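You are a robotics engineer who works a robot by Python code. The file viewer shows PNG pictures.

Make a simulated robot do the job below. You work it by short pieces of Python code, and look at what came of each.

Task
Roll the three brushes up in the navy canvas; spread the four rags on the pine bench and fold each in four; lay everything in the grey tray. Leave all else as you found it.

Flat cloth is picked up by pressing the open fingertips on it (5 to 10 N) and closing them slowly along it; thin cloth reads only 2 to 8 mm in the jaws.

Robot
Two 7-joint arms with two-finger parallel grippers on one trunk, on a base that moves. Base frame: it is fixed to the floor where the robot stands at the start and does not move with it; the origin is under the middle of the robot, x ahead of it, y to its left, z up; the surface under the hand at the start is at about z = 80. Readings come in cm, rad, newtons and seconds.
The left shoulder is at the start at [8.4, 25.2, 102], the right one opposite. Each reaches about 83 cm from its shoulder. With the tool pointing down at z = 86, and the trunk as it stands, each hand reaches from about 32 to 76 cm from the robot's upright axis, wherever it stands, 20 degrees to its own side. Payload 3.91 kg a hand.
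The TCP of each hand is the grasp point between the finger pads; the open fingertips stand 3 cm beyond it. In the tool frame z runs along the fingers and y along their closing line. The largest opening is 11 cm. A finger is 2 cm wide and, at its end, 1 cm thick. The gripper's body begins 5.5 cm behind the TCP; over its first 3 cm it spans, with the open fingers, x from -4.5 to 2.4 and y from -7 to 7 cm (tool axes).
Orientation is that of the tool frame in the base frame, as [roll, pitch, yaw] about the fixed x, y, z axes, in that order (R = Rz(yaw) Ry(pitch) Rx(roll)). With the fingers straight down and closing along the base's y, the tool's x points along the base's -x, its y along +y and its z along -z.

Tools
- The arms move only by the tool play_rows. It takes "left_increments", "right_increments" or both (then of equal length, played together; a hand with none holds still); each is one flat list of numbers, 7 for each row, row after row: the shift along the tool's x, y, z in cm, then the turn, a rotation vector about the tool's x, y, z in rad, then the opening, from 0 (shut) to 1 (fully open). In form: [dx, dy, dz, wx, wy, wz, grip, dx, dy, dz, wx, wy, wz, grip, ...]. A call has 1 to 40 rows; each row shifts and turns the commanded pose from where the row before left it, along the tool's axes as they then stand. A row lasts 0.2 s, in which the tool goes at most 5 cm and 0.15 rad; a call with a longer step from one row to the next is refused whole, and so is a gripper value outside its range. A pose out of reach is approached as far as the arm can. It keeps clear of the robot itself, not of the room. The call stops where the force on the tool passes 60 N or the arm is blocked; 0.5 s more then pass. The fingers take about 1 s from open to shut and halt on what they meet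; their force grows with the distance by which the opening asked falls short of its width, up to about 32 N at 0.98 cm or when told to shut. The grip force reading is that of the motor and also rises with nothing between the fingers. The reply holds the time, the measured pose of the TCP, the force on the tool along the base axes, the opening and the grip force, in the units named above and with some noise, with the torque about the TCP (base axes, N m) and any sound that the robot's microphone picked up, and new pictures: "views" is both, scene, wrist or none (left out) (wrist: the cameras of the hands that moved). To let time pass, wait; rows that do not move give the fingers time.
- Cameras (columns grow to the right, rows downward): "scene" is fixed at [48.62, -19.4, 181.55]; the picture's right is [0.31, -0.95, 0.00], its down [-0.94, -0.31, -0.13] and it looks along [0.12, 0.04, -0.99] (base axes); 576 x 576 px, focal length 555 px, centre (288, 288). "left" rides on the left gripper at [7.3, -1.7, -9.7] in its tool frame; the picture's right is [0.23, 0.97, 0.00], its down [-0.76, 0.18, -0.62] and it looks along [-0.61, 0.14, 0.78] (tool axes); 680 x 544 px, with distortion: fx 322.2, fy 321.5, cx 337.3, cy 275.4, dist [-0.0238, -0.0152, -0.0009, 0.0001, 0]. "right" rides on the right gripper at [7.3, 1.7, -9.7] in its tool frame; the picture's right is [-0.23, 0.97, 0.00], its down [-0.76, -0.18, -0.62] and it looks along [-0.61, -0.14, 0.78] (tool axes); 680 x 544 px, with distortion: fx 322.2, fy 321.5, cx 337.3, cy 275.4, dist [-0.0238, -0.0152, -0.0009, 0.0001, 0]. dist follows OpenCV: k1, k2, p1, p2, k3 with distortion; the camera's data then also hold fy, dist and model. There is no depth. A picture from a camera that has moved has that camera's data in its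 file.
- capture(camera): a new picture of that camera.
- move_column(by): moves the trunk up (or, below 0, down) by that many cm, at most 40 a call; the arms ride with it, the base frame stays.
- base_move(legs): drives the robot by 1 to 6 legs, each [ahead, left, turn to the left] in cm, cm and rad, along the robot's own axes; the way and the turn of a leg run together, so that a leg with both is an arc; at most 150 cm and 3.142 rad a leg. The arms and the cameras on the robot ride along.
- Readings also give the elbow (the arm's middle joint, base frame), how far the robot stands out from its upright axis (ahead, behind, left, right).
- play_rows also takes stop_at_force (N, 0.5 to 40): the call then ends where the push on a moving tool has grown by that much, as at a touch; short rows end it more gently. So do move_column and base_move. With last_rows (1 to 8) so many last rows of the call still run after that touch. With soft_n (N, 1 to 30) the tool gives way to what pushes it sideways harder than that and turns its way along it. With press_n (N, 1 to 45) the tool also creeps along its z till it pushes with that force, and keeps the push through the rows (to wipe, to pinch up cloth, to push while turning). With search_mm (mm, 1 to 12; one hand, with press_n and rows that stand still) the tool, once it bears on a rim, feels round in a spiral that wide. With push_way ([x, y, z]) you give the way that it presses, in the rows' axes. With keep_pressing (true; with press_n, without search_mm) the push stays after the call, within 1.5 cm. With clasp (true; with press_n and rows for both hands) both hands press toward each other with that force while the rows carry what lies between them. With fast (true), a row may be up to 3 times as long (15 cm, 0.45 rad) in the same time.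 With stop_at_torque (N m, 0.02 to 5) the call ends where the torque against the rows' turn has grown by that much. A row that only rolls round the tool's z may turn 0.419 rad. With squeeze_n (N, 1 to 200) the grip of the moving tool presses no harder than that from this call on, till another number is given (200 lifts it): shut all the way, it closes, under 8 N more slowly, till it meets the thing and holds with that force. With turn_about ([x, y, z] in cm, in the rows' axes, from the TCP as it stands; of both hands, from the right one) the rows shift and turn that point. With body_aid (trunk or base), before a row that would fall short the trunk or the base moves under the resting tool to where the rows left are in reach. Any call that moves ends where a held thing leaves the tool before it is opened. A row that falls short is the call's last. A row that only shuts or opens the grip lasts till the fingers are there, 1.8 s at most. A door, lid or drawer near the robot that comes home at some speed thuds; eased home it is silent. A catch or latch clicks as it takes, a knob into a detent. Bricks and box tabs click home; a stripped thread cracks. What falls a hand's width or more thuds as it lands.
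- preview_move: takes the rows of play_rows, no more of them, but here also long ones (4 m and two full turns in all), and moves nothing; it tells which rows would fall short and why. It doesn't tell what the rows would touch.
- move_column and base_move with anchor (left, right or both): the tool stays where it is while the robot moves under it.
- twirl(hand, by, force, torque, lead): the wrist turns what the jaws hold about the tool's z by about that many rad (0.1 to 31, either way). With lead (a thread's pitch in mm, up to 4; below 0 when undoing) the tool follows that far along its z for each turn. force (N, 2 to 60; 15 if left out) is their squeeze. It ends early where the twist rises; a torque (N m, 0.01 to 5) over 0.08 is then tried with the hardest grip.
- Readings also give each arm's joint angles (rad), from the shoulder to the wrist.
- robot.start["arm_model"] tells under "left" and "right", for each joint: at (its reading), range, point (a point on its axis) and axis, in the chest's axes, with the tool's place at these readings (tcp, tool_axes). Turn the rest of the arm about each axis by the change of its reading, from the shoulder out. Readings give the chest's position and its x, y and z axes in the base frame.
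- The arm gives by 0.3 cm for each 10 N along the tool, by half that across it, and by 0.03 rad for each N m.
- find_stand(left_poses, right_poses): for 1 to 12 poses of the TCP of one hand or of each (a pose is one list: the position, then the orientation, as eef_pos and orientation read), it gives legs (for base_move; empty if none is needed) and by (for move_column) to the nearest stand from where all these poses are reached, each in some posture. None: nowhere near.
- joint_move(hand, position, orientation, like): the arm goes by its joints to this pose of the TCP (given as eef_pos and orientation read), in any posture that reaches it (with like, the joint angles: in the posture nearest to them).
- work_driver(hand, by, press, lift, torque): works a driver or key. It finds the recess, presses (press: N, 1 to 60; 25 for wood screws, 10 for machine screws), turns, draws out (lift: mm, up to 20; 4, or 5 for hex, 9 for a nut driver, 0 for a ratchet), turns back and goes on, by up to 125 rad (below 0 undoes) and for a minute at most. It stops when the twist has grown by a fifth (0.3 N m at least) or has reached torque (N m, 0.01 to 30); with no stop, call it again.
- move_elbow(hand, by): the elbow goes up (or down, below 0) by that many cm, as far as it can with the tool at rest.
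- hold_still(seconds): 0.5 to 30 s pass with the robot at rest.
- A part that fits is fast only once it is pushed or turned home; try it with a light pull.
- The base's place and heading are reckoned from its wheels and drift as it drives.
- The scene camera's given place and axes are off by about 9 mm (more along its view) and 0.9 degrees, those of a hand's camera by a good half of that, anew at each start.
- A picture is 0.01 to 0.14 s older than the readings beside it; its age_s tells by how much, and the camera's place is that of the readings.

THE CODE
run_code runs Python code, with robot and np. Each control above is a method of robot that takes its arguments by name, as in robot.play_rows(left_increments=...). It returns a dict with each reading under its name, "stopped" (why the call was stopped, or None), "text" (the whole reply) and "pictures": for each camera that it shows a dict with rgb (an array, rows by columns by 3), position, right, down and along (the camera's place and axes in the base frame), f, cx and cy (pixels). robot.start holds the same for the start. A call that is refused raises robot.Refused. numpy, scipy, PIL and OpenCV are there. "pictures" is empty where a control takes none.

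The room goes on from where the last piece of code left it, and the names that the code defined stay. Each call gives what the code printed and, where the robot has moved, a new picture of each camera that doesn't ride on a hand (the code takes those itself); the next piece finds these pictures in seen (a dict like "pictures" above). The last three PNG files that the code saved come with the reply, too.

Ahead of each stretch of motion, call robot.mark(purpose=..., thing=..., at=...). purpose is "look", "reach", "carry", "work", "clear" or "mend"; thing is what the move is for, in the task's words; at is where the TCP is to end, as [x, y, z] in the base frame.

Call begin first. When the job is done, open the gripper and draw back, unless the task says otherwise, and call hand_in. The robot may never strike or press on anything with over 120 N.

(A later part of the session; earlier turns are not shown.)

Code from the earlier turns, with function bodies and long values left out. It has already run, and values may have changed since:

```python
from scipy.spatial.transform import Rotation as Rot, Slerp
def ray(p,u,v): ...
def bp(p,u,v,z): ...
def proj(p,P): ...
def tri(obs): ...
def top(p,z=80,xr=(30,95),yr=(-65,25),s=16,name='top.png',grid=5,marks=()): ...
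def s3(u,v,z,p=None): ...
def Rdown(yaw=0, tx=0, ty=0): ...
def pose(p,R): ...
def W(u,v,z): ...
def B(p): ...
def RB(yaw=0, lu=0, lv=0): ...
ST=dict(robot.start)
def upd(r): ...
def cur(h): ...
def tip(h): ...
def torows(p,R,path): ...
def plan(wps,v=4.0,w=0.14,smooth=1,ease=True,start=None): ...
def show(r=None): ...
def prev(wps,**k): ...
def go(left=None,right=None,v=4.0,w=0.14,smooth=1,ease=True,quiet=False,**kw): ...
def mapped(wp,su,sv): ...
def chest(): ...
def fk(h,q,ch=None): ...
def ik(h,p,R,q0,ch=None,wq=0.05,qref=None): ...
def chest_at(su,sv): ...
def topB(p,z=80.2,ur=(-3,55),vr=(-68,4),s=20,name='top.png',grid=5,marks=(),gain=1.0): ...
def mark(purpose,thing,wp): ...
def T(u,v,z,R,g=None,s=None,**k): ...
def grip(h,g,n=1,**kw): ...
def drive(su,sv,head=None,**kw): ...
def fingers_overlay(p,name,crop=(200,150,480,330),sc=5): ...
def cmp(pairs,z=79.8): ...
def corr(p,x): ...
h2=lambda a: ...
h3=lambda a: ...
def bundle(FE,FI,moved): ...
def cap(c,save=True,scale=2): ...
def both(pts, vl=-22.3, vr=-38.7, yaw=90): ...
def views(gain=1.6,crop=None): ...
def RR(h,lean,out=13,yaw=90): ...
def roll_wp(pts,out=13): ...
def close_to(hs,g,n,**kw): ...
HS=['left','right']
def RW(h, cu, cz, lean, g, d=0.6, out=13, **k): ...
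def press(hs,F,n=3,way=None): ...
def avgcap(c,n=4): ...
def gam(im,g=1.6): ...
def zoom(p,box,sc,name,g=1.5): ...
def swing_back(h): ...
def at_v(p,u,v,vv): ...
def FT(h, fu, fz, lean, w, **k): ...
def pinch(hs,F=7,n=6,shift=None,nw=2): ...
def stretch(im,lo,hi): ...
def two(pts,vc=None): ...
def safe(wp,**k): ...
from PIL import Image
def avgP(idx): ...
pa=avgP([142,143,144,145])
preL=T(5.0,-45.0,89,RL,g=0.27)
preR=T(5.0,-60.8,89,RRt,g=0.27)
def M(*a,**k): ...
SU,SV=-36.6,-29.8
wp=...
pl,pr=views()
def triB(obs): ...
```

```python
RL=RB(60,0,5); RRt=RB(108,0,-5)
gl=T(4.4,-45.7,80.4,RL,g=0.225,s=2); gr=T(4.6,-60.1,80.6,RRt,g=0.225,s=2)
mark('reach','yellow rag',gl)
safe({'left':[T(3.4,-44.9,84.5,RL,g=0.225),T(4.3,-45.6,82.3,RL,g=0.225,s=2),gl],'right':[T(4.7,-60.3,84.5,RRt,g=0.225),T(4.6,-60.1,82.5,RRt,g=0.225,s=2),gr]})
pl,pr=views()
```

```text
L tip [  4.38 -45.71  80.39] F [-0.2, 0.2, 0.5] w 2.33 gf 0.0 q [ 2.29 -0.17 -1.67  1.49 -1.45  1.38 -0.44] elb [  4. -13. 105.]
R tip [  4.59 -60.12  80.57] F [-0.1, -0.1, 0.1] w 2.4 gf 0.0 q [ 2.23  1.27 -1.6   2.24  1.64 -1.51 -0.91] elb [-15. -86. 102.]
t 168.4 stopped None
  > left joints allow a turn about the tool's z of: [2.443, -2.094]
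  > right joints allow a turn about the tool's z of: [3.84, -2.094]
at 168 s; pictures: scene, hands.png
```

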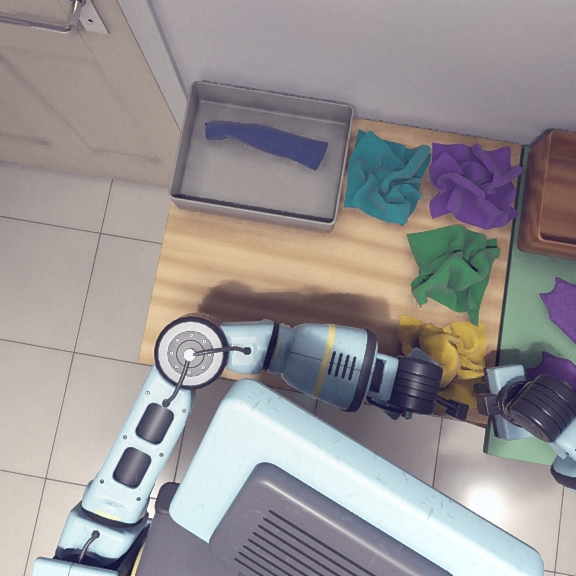

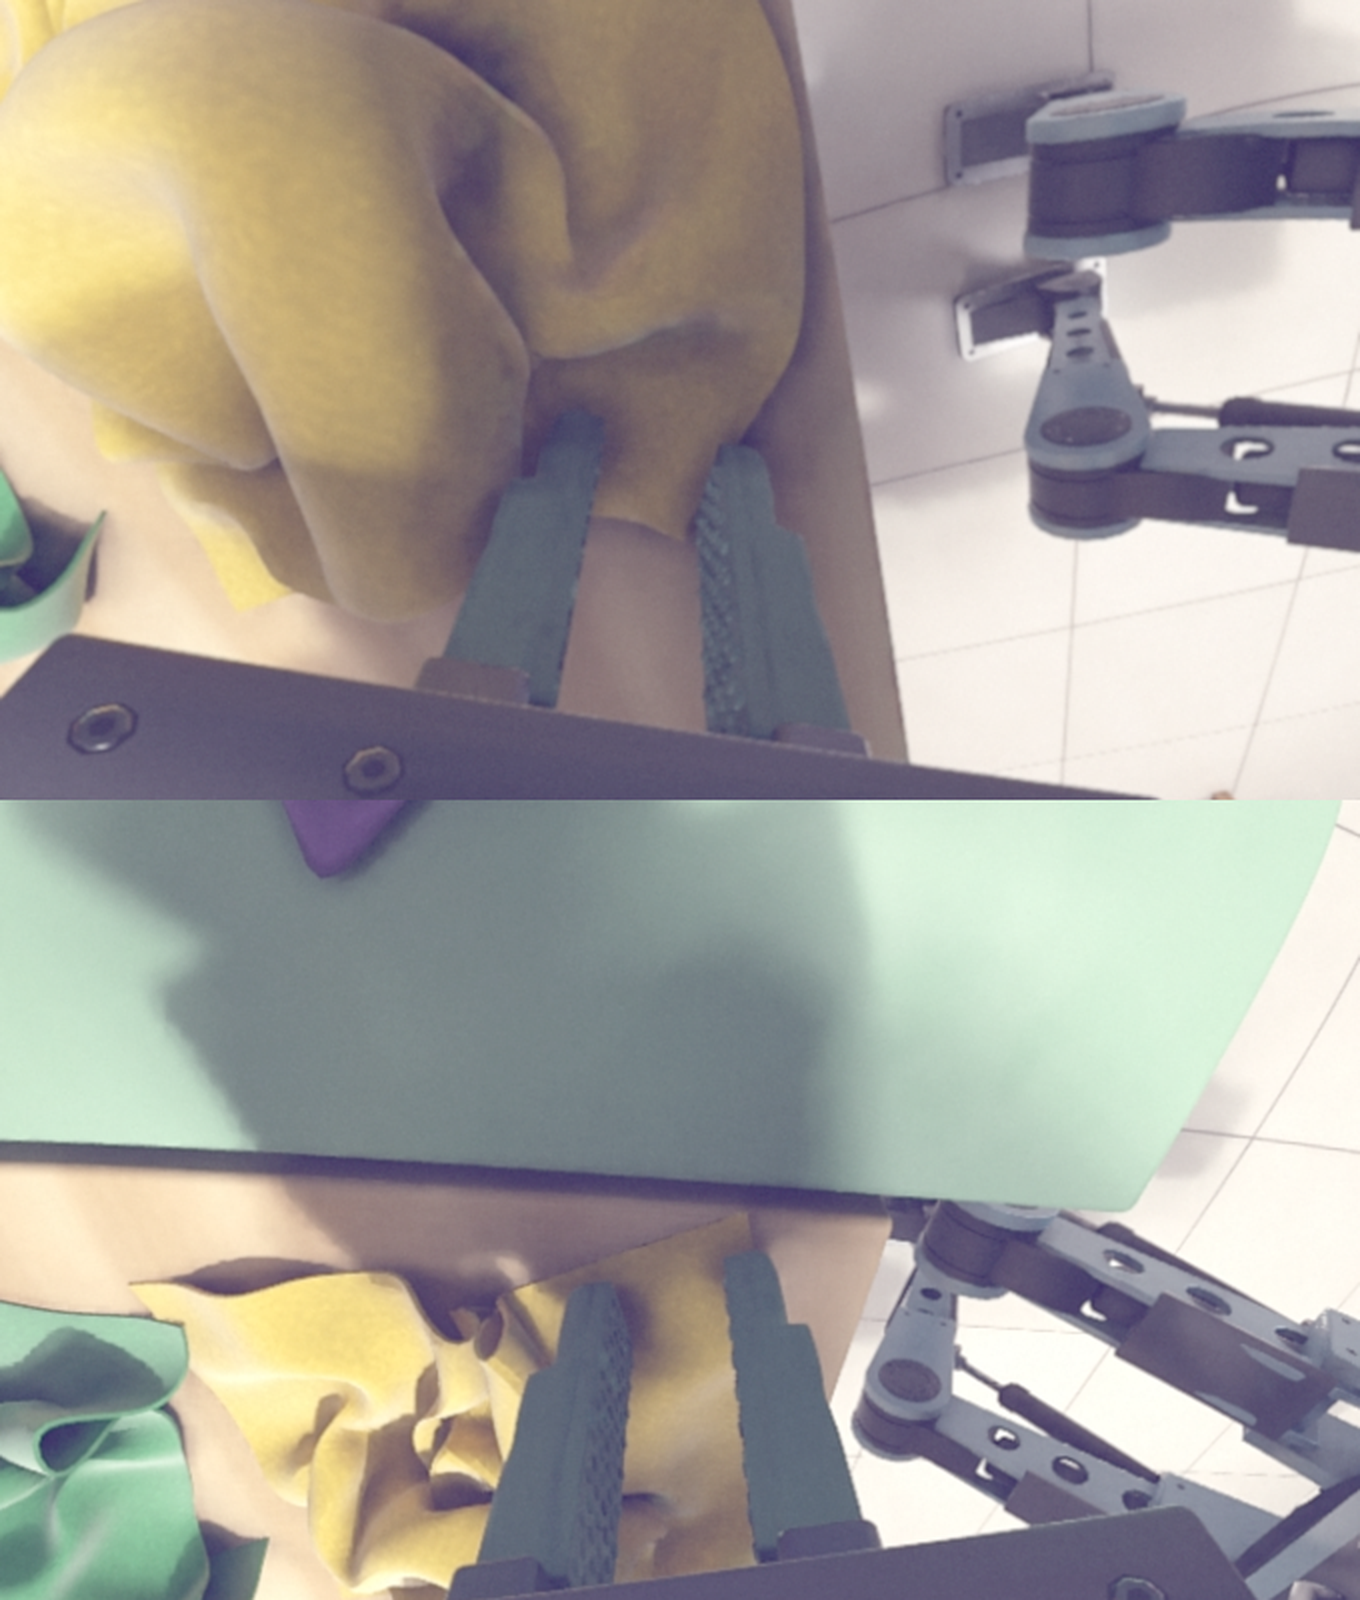

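```python
pinch(HS,F=7,n=5)
pl,pr=views()
```

```text
L tip [  4.33 -45.72  80.09] F [-1.4, 0.5, 6.8] w 0.0 gf 25.1 q [ 2.29 -0.18 -1.67  1.49 -1.46  1.37 -0.45] elb [  4. -13. 105.]
R tip [  4.54 -60.02  80.15] F [-0.8, -0.8, 7.1] w 0.0 gf 25.0 q [ 2.21  1.27 -1.6   2.24  1.63 -1.49 -0.91] elb [-15. -86. 102.]
t 176.0 stopped None
  > left joints allow a turn about the tool's z of: [2.443, -2.443]
  > right joints allow a turn about the tool's z of: [3.84, -2.094]
at 176 s; pictures: scene, hands.png
```

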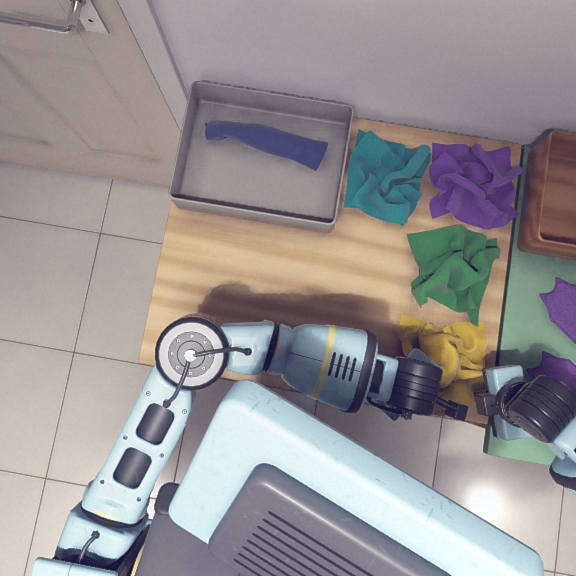

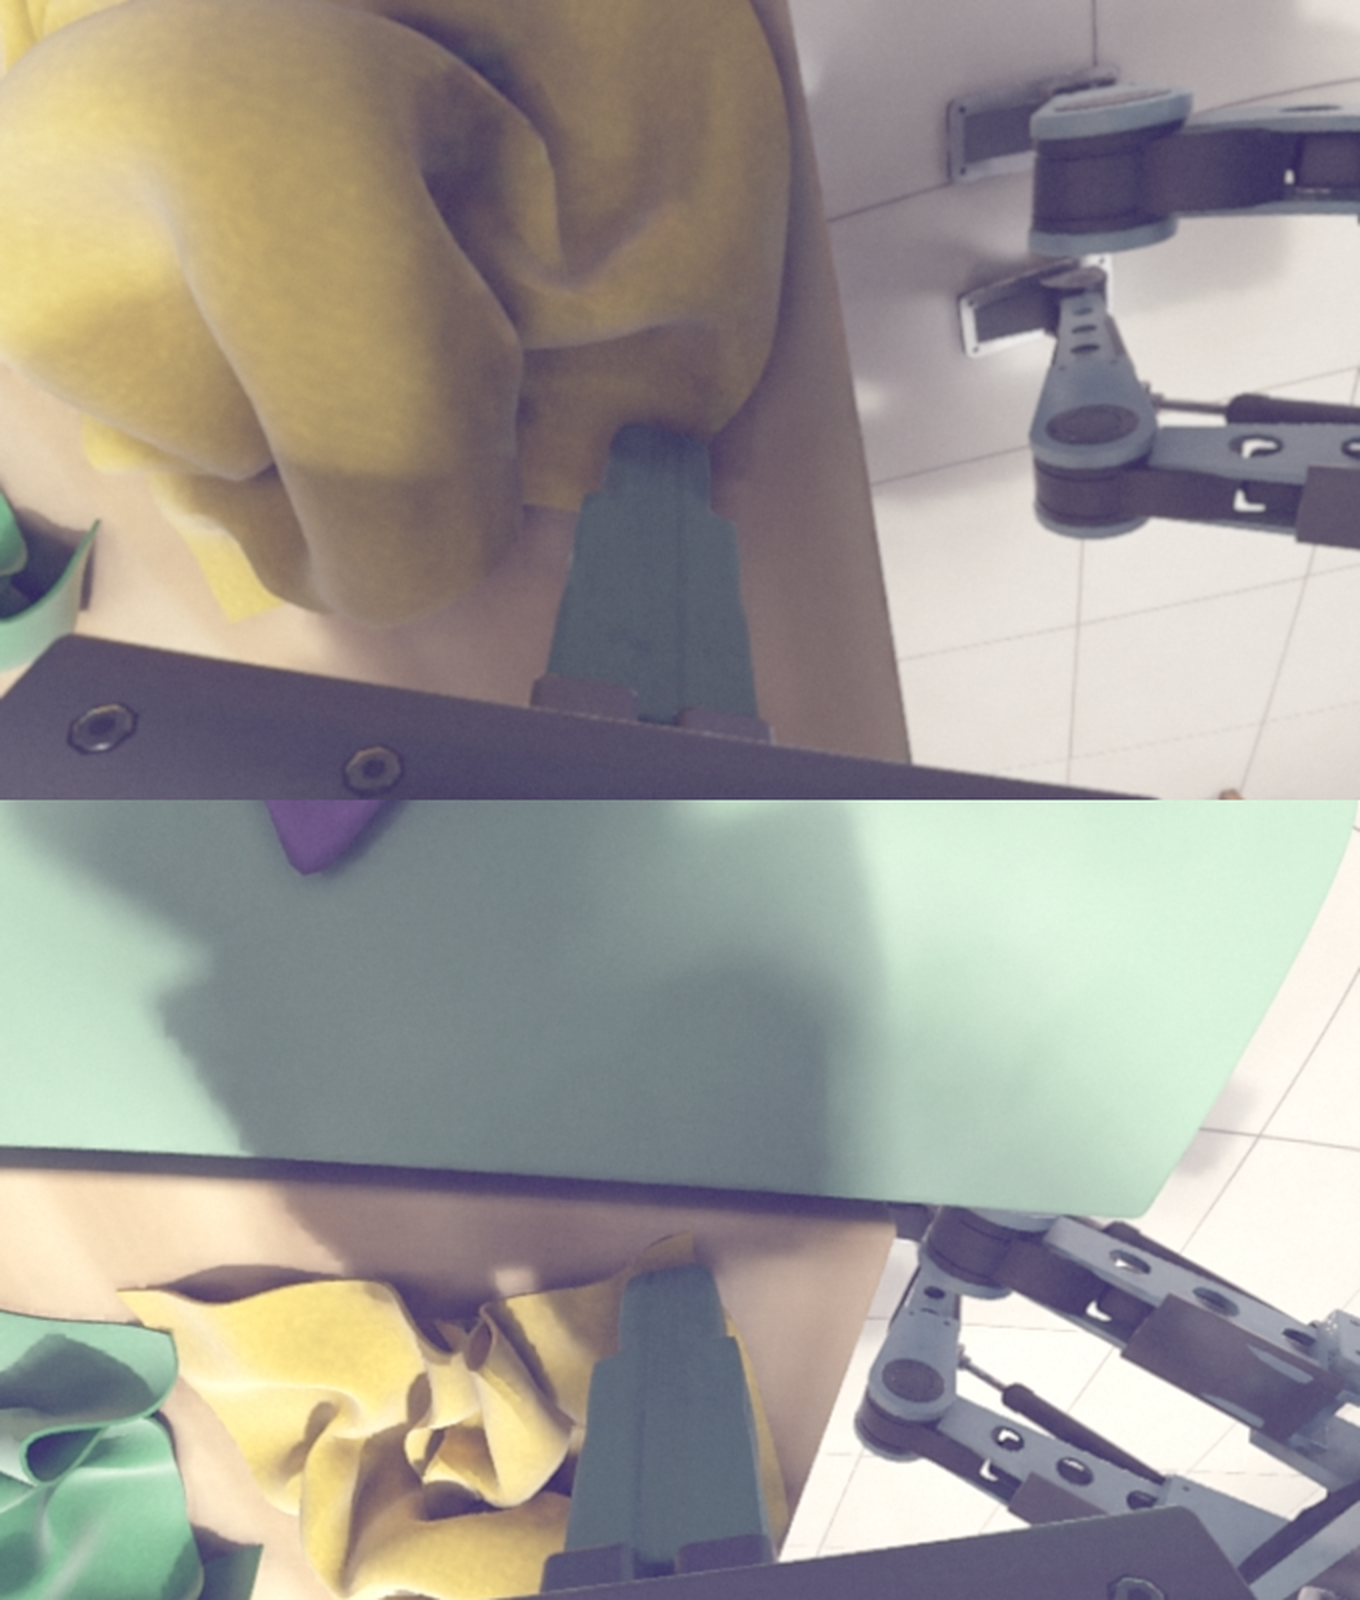

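```python
def tipzoom(name='tips.png',box=(250,150,420,300),s=6,n=4,g=1.3):
    ims=[]
    for h in HS:
        p=avgcap(h,n); a=p['rgb'][box[1]:box[3],box[0]:box[2]].astype(float)
        lo,hi=np.percentile(a,1),np.percentile(a,99.5); a=np.clip((a-lo)/(hi-lo),0,1)**(1/g)
        ims.append(np.array(Image.fromarray((a*255).astype('uint8')).resize(((box[2]-box[0])*s,(box[3]-box[1])*s),Image.BICUBIC)))
    Image.fromarray(np.vstack(ims)).save(name)
tipzoom(box=(240,170,420,300))
print(ST['text'])
```

```text
clock: 176.0
left_eef_pos: [50.61, -38.02, 83.08]
left_orientation: [-3.096, -0.075, -1.953]
left_ft_force: [-1.4, 0.5, 6.8]
left_mean force: [-0.49, 0.33, 6.45]
left_wrist_torque: [-0.02, -0.06, 0.02]
left_grip_width: 0.0
left_grip_force: 25.1
left_joint angles: [2.29, -0.178, -1.672, 1.491, -1.459, 1.372, -0.445]
left_elbow: [45.51, -6.1, 104.99]
right_eef_pos: [52.97, -52.66, 83.14]
right_orientation: [-3.115, 0.083, -1.114]
right_ft_force: [-0.8, -0.8, 7.1]
right_mean force: [-0.47, -0.72, 6.45]
right_wrist_torque: [-0.06, 0.01, 0.0]
right_grip_width: 0.0
right_grip_force: 25.0
right_joint angles: [2.215, 1.271, -1.602, 2.238, 1.632, -1.494, -0.911]
right_elbow: [37.1, -80.6, 102.09]
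left joints allow a turn about the tool's z of: [2.443, -2.443]
right joints allow a turn about the tool's z of: [3.84, -2.094]
trunk travel left (down, up): [-27.7, 23.7]
robot x, y, heading: [7.87, -28.41, 0.154]
stands out: [48.0, 32.0, 32.0, 63.0]
chest position: [14.5, -27.25, 102.87]
chest axes: [[0.8126, 0.1221, -0.57], [-0.1488, 0.9889, -0.0003], [0.5636, 0.0851, 0.8217]]
at 176 s; pictures: tips.png
```

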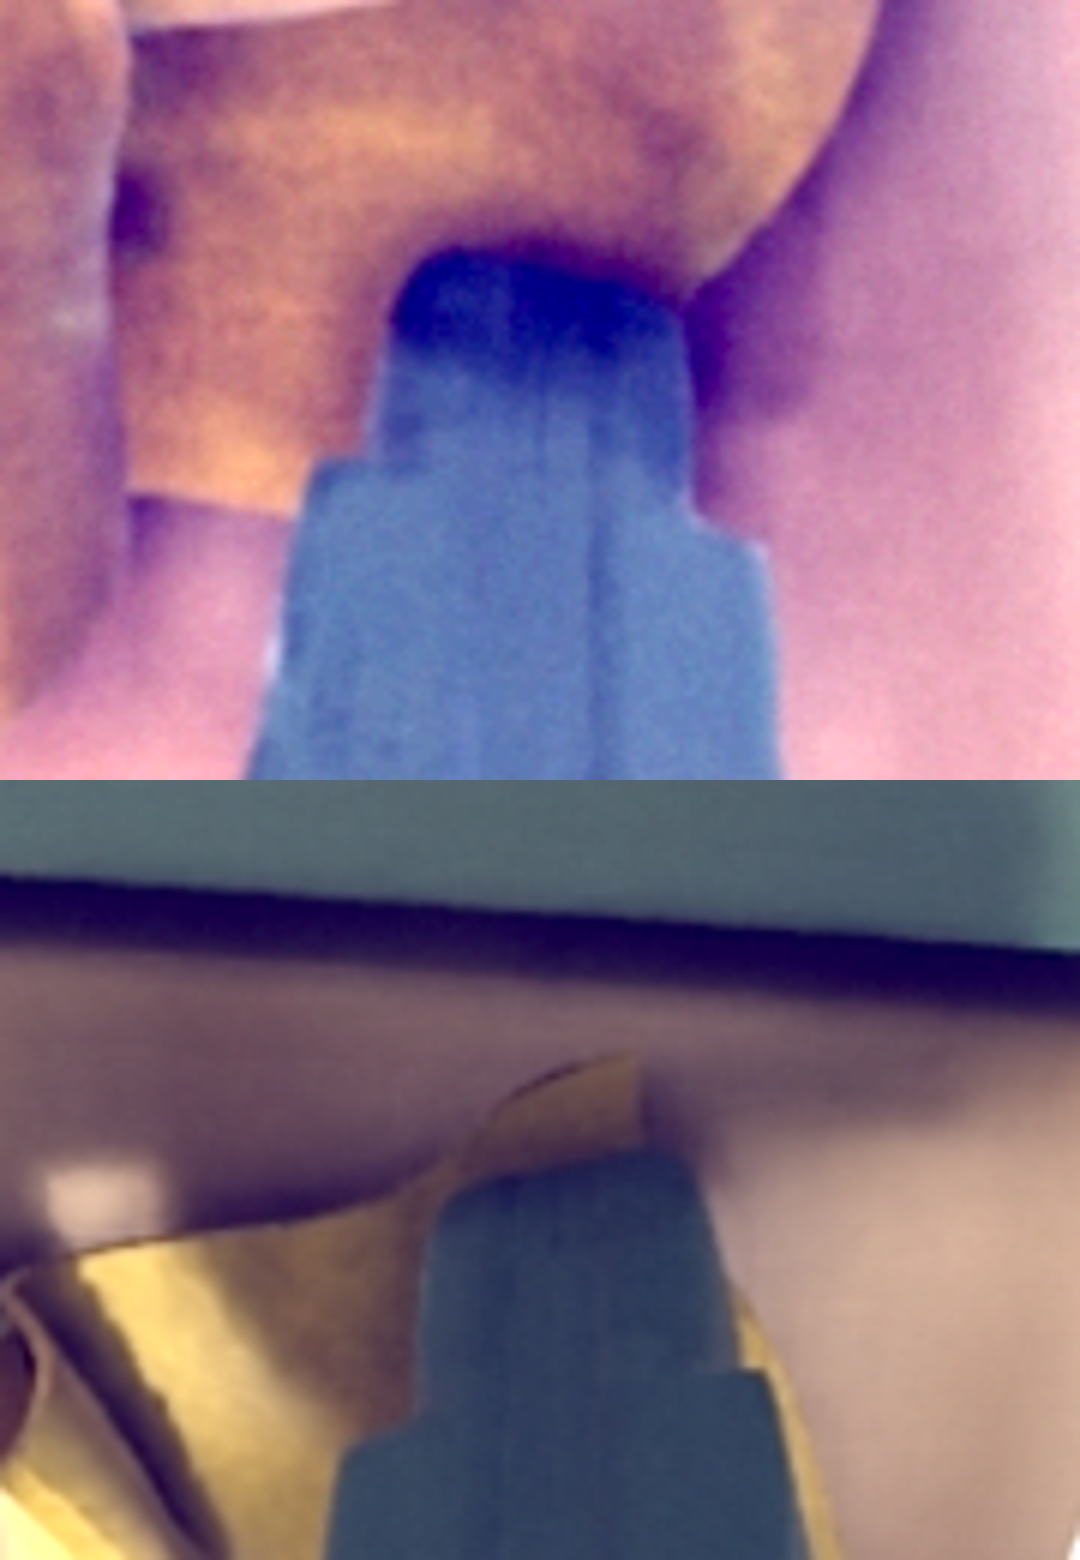

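```python
def RC(yaw,lean=0,tilt=0):
    # lean>0: wrist toward the camera side (tool +x), about the closing axis; tilt about tool x
    return RB(yaw)*Rot.from_euler('y',np.radians(-lean))*Rot.from_euler('x',np.radians(tilt))
R_=RC(90,10); print(B(W(0,0,0)+R_.apply([0,0,-10])))
RL=RC(60,-3); RRt=RC(108,3)
gl=T(5.4,-46.3,80.6,RL,g=0.31,s=1); gr=T(5.6,-59.7,80.7,RRt,g=0.31,s=1)
mark('mend','yellow rag',gl)
safe({'left':[T(4.5,-45.8,81.2,RL,g=0.0,s=1),T(5.4,-46.3,81.3,RL,g=0.31,n=3),gl],'right':[T(4.7,-60.0,81.4,RRt,g=0.0,s=1),T(5.6,-59.7,81.6,RRt,g=0.31,n=3),gr]},smooth=0)
tipzoom(box=(220,150,440,300),s=5)
```

```text
[ 0.   -1.74  9.85]
L tip [  5.44 -46.33  80.29] F [-0.5, 0.2, 0.2] w 3.42 gf 0.1 q [ 2.21 -0.22 -1.6   1.37 -1.5   1.5  -0.5 ] elb [  4. -15. 103.]
R tip [  5.65 -59.73  80.46] F [-0.1, -0.2, 0.0] w 3.35 gf 0.1 q [ 2.22  1.21 -1.6   2.2   1.63 -1.53 -0.9 ] elb [-13. -85. 102.]
t 177.6 stopped None
  > left joints allow a turn about the tool's z of: [2.443, -2.094]
  > right joints allow a turn about the tool's z of: [3.84, -2.094]
at 178 s; pictures: scene, tips.png
```

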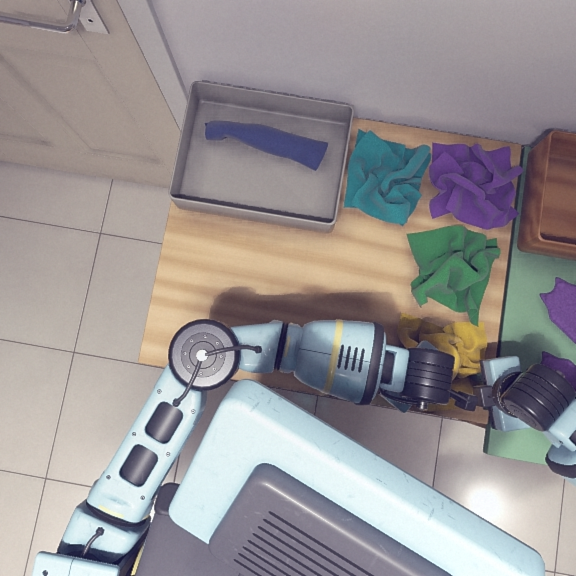

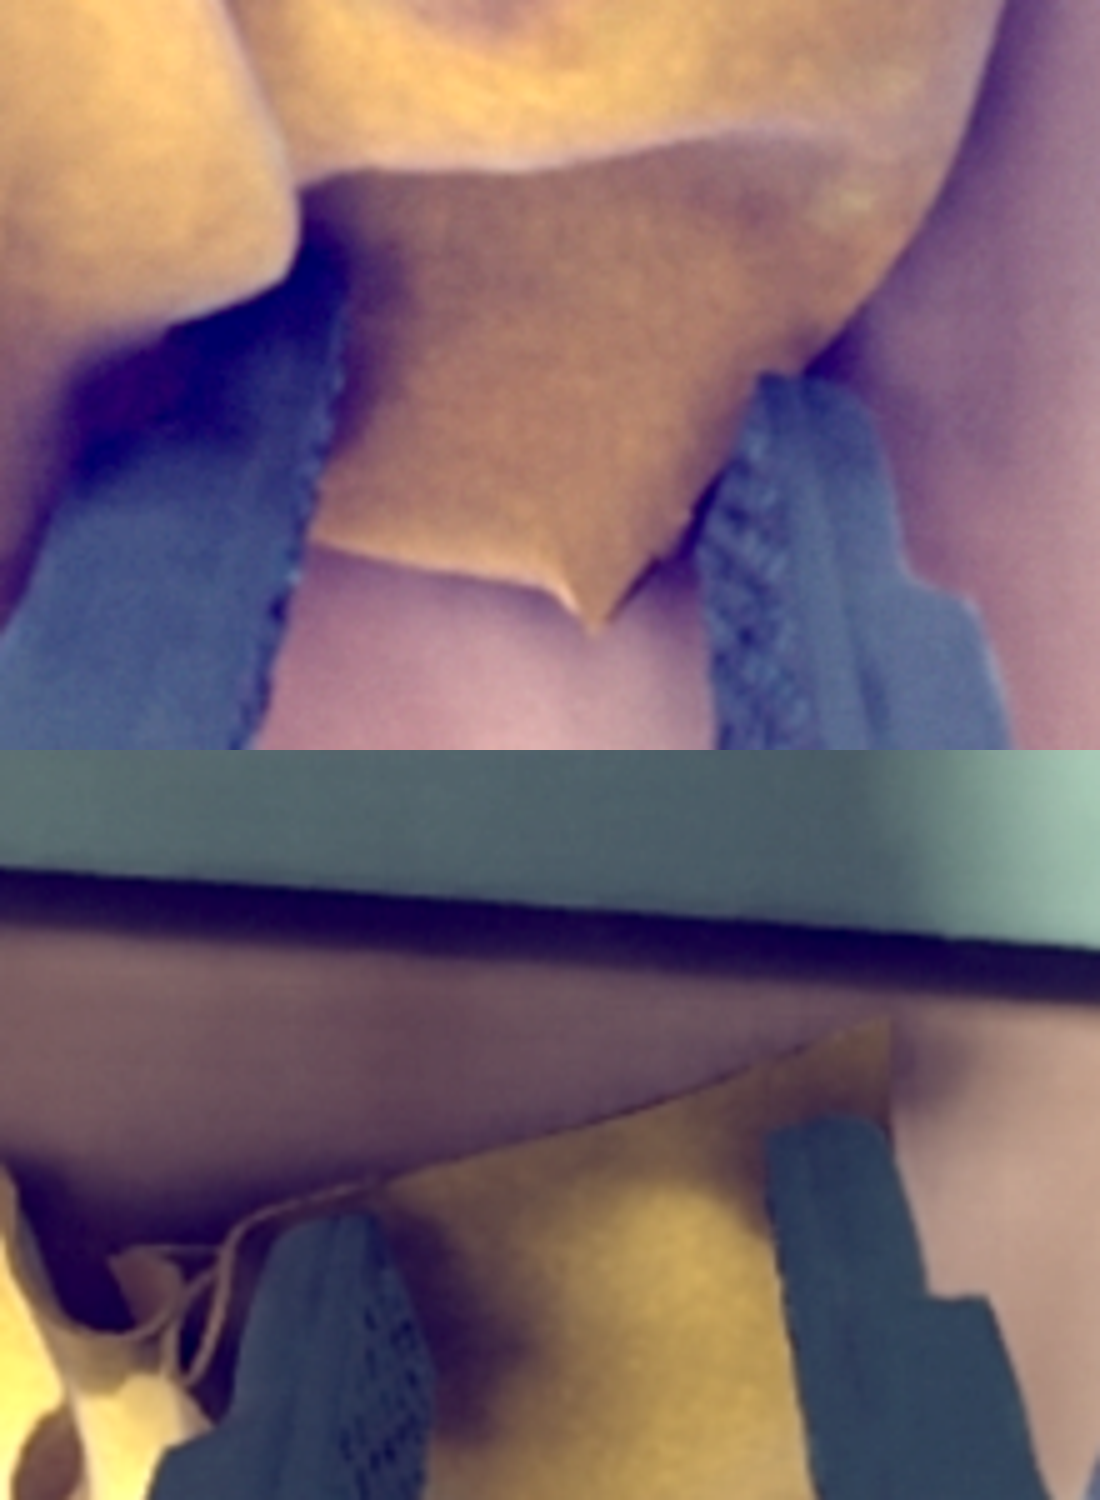

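```python
go(left=[T(5.45,-46.5,80.75,RL,g=0.31,n=1),T(5.7,-46.85,80.6,RL,g=0.31,n=1)],smooth=0,quiet=True)
pinch(HS,F=8,n=6,nw=1)
tipzoom(box=(220,150,440,300),s=5)
```

```text
L tip [  5.69 -46.87  80.06] F [0.0, 0.1, 2.3] w 0.53 gf 1.4 q [ 2.2  -0.24 -1.58  1.34 -1.52  1.52 -0.52] elb [  3. -15. 102.]
R tip [  5.62 -59.68  80.13] F [0.4, 0.1, 1.9] w 0.6 gf 0.0 q [ 2.21  1.21 -1.59  2.2   1.62 -1.54 -0.89] elb [-13. -85. 102.]
t 185.6 stopped stopped in row 6 (left hand): the held thing left the tool; the commanded pose is now the measured one
  > left joints allow a turn about the tool's z of: [2.443, 0.0]
  > right joints allow a turn about the tool's z of: [3.84, -2.094]
  > stopped in row 6 (left hand): the held thing left the tool; the commanded pose is now the measured one
at 186 s; pictures: scene, tips.png
```

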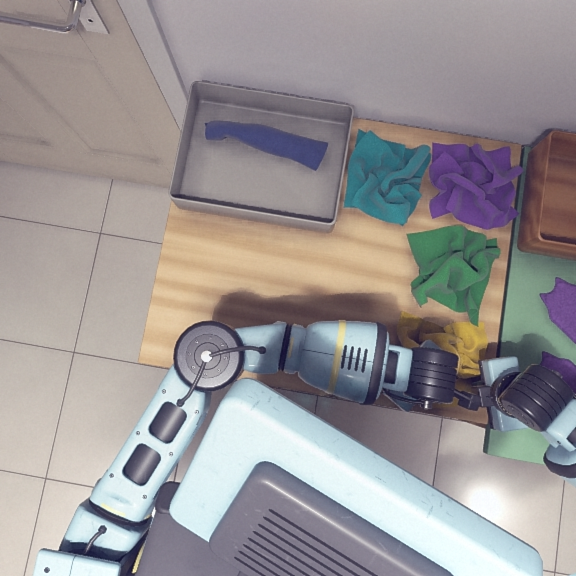

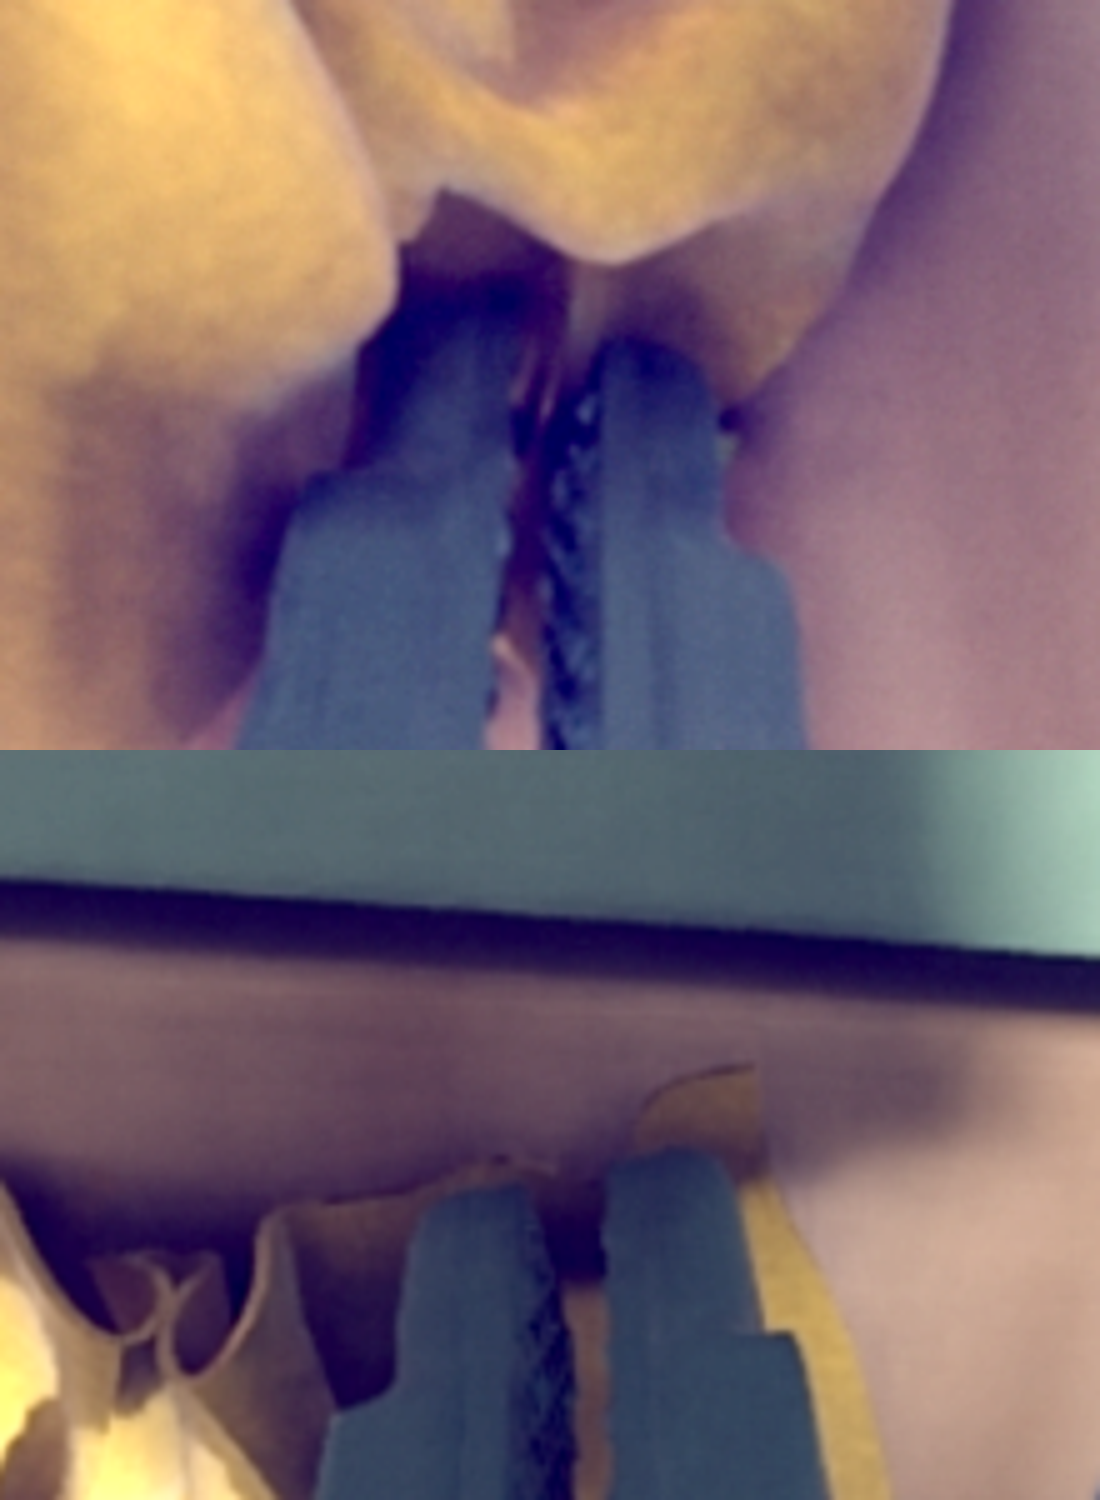

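```python
r=grip(HS,0.0,n=1); show(r)
tipzoom(box=(220,150,440,300),s=5)
```

```text
L tip [  5.71 -46.86  80.06] F [-1.5, 0.0, 2.8] w 0.23 gf 32.0 q [ 2.2  -0.24 -1.58  1.33 -1.52  1.52 -0.53] elb [  3. -15. 102.]
R tip [  5.59 -59.68  80.12] F [-0.1, -0.2, 2.5] w 0.0 gf 18.9 q [ 2.21  1.21 -1.59  2.2   1.62 -1.54 -0.89] elb [-13. -85. 102.]
t 186.2 stopped None
  > left joints allow a turn about the tool's z of: [2.443, 0.0]
  > right joints allow a turn about the tool's z of: [3.84, -2.094]
at 186 s; pictures: scene, tips.png
```

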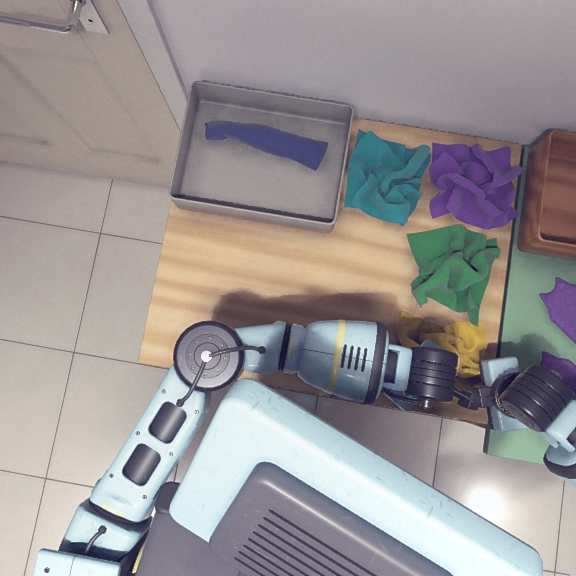

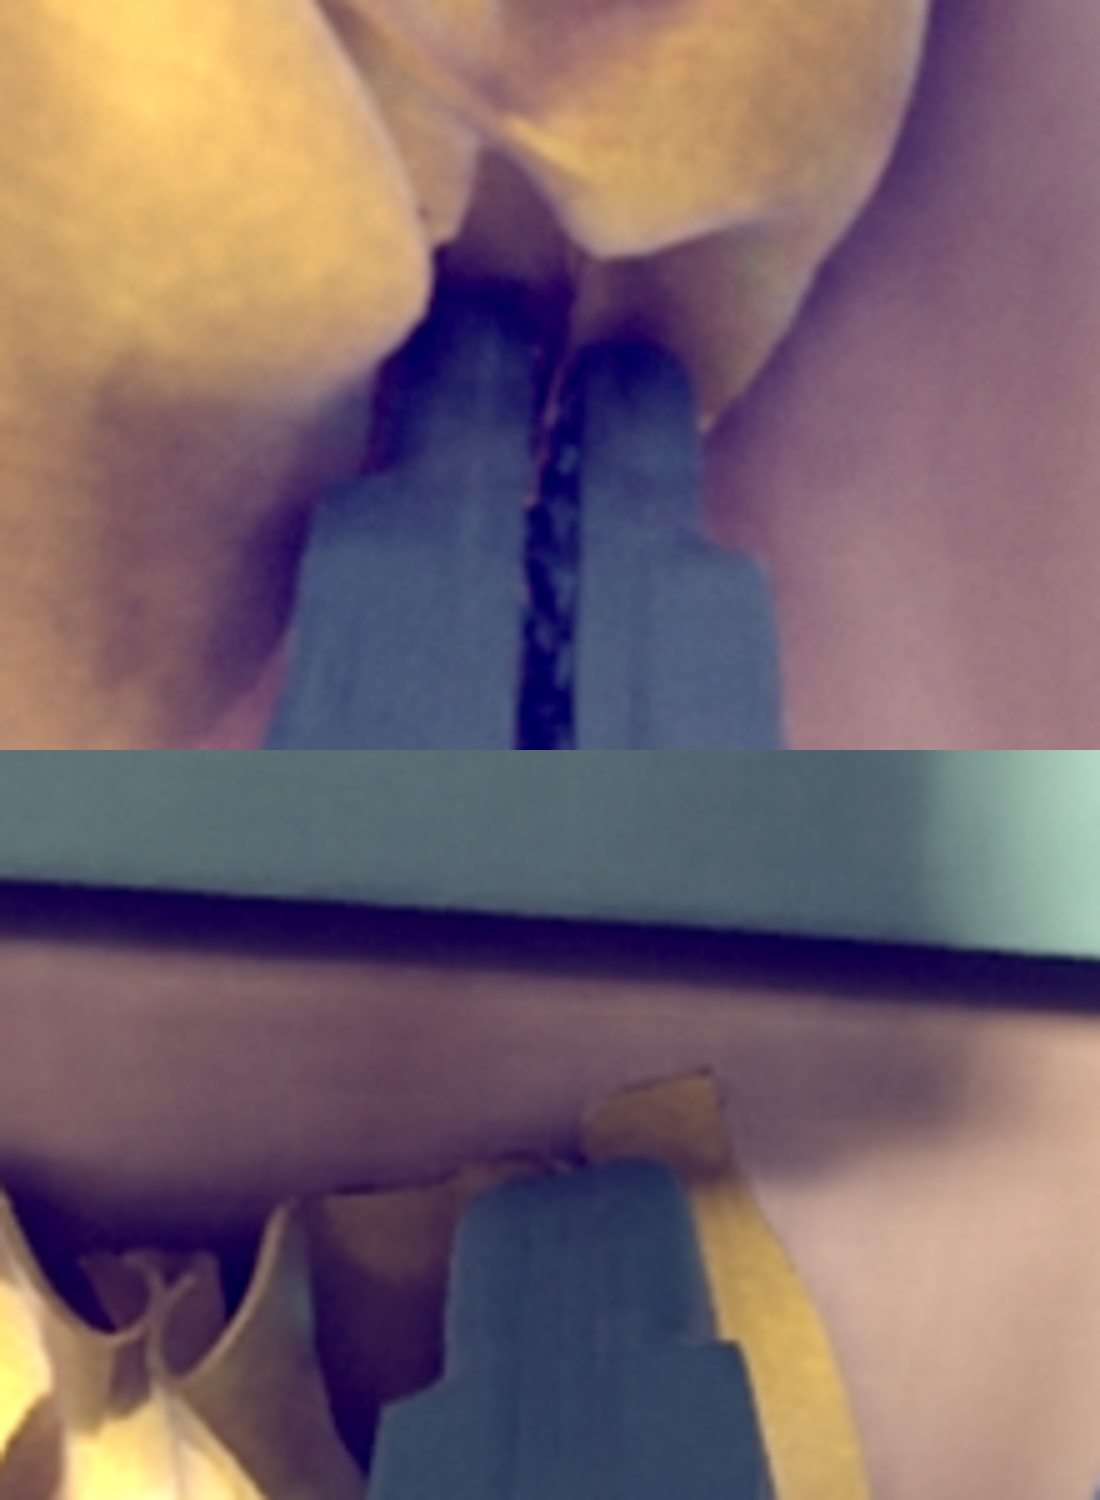

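```python
mark('work','yellow rag',T(14,-30,104,RB(90)))
safe({'left':[T(5.4,-45.9,84,RC(68,-4),g=0,s=2)],'right':[T(5.3,-59.5,84,RC(103,4),g=0,s=2)]})
pl,pr=views()
```

```text
L tip [  5.44 -45.96  83.93] F [-0.4, 0.0, 0.2] w 0.23 gf 31.8 q [ 2.25 -0.2  -1.52  1.39 -1.48  1.56 -0.36] elb [  4. -14. 104.]
R tip [  5.32 -59.52  83.93] F [-0.2, 0.0, -0.2] w 0.0 gf 18.8 q [ 2.27  1.22 -1.52  2.2   1.72 -1.61 -0.8 ] elb [-14. -85. 103.]
t 187.4 stopped None
  > left joints allow a turn about the tool's z of: [2.618, -3.142]
  > right joints allow a turn about the tool's z of: [3.84, -2.094]
at 187 s; pictures: scene, hands.png
```

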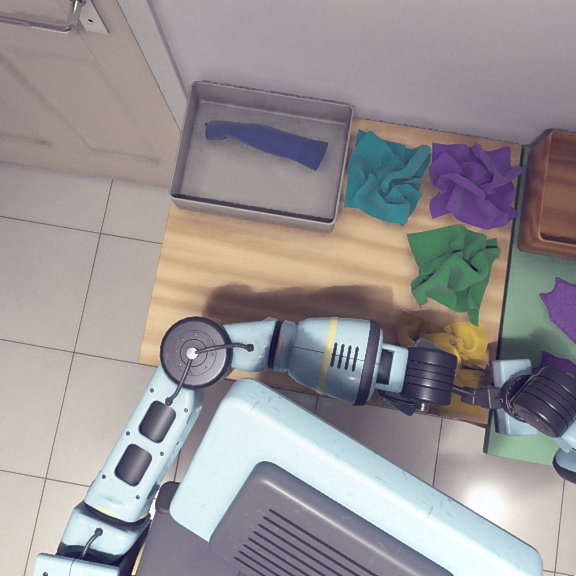

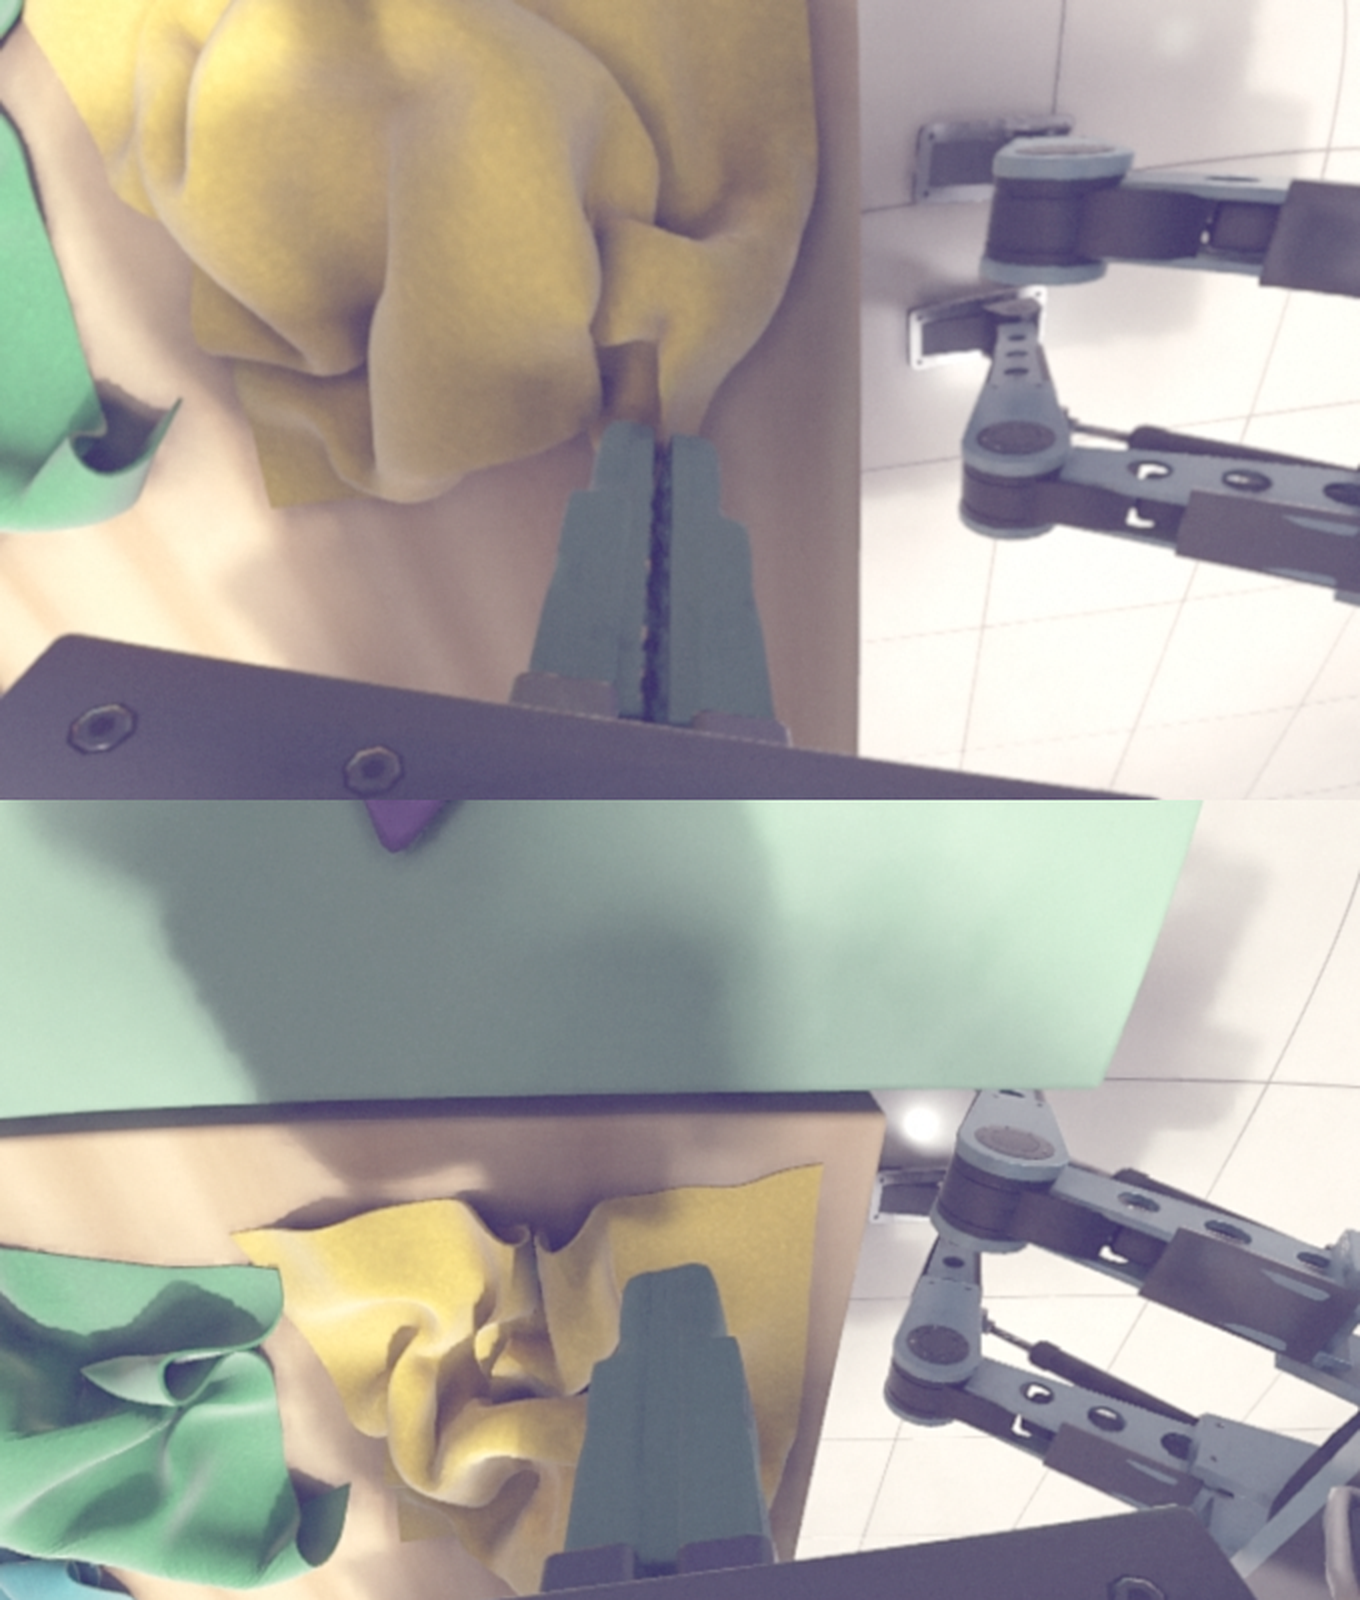

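```python
pr=avgcap('right',4)
for x,y in [(411,181.5),(367,193),(340,194),(303,200),(403,270)]: print(B(bp(pr,x,y,80.1)))
topB(pr,80.1,(-1,13),(-64,-50),70,'tr.png',gain=1.3,grid=1)
```

```text
[  1.58 -61.07  80.1 ]
[  3.81 -60.44  80.1 ]
[  5.22 -60.39  80.1 ]
[  7.2  -60.06  80.1 ]
[  1.22 -55.03  80.1 ]
at 187 s; pictures: tr.png
```

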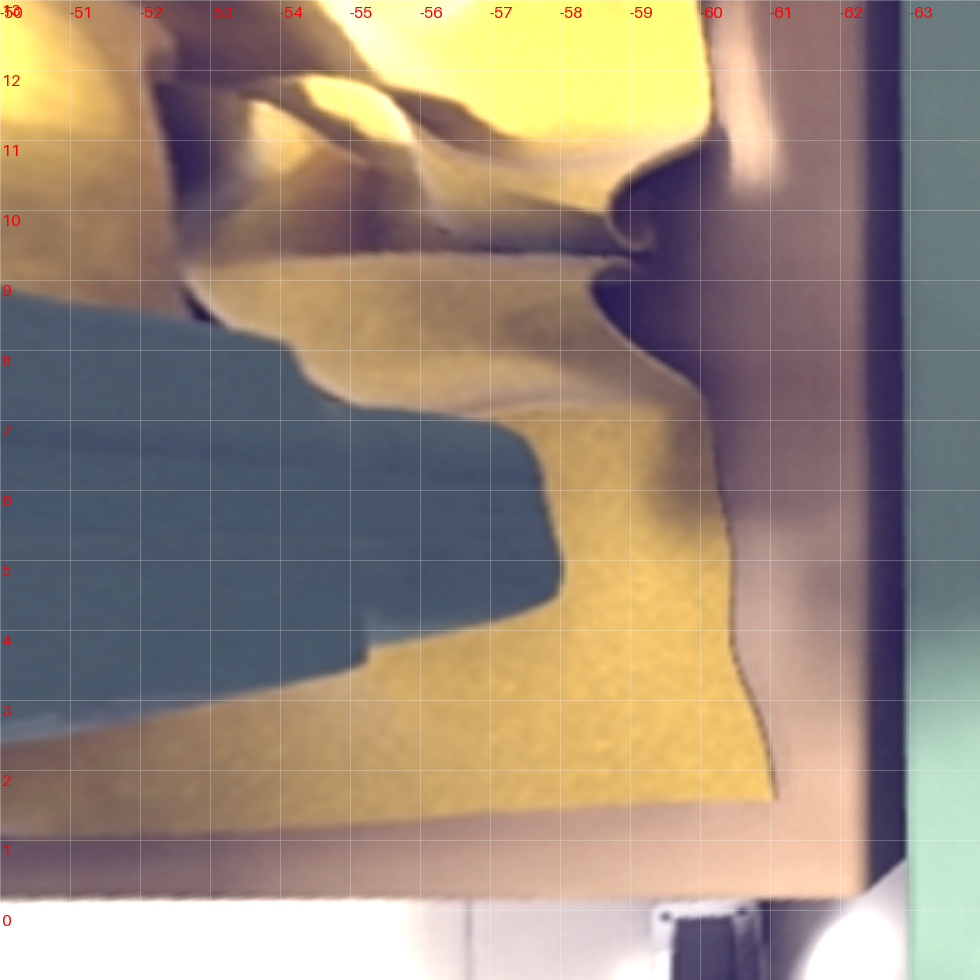

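```python
RRt=RC(98,2)
gr=T(3.75,-60.35,80.55,RRt,g=0.31,s=1.5)
mark('mend','yellow rag',gr)
safe({'right':[T(3.8,-60.3,82.2,RRt,g=0.31,n=3),gr]})
pinch(['right'],F=8,n=5,nw=1)
tipzoom(box=(220,150,440,300),s=5)
```

```text
L tip [  5.42 -45.98  83.89] F [-0.5, 0.0, 0.2] w 0.23 gf 32.0 q [ 2.25 -0.2  -1.52  1.39 -1.48  1.56 -0.36] elb [  4. -14. 104.]
R tip [  3.77 -60.34  80.56] F [-0.2, -0.1, 0.0] w 3.42 gf 0.0 q [ 2.2   1.26 -1.56  2.27  1.62 -1.57 -0.7 ] elb [-15. -86. 102.]
t 189.1 stopped None
  > right joints allow a turn about the tool's z of: [3.665, -2.269]
L tip [  5.37 -45.95  83.91] F [-0.5, 0.1, 0.2] w 0.23 gf 31.6 q [ 2.25 -0.2  -1.52  1.39 -1.48  1.56 -0.36] elb [  4. -14. 104.]
R tip [  3.81 -60.29  80.08] F [-1.1, -0.8, 7.7] w 0.26 gf 10.7 q [ 2.18  1.26 -1.56  2.27  1.6  -1.56 -0.7 ] elb [-15. -85. 102.]
t 196.3 stopped None
  > right joints allow a turn about the tool's z of: [3.665, -2.269]
at 196 s; pictures: scene, tips.png
```

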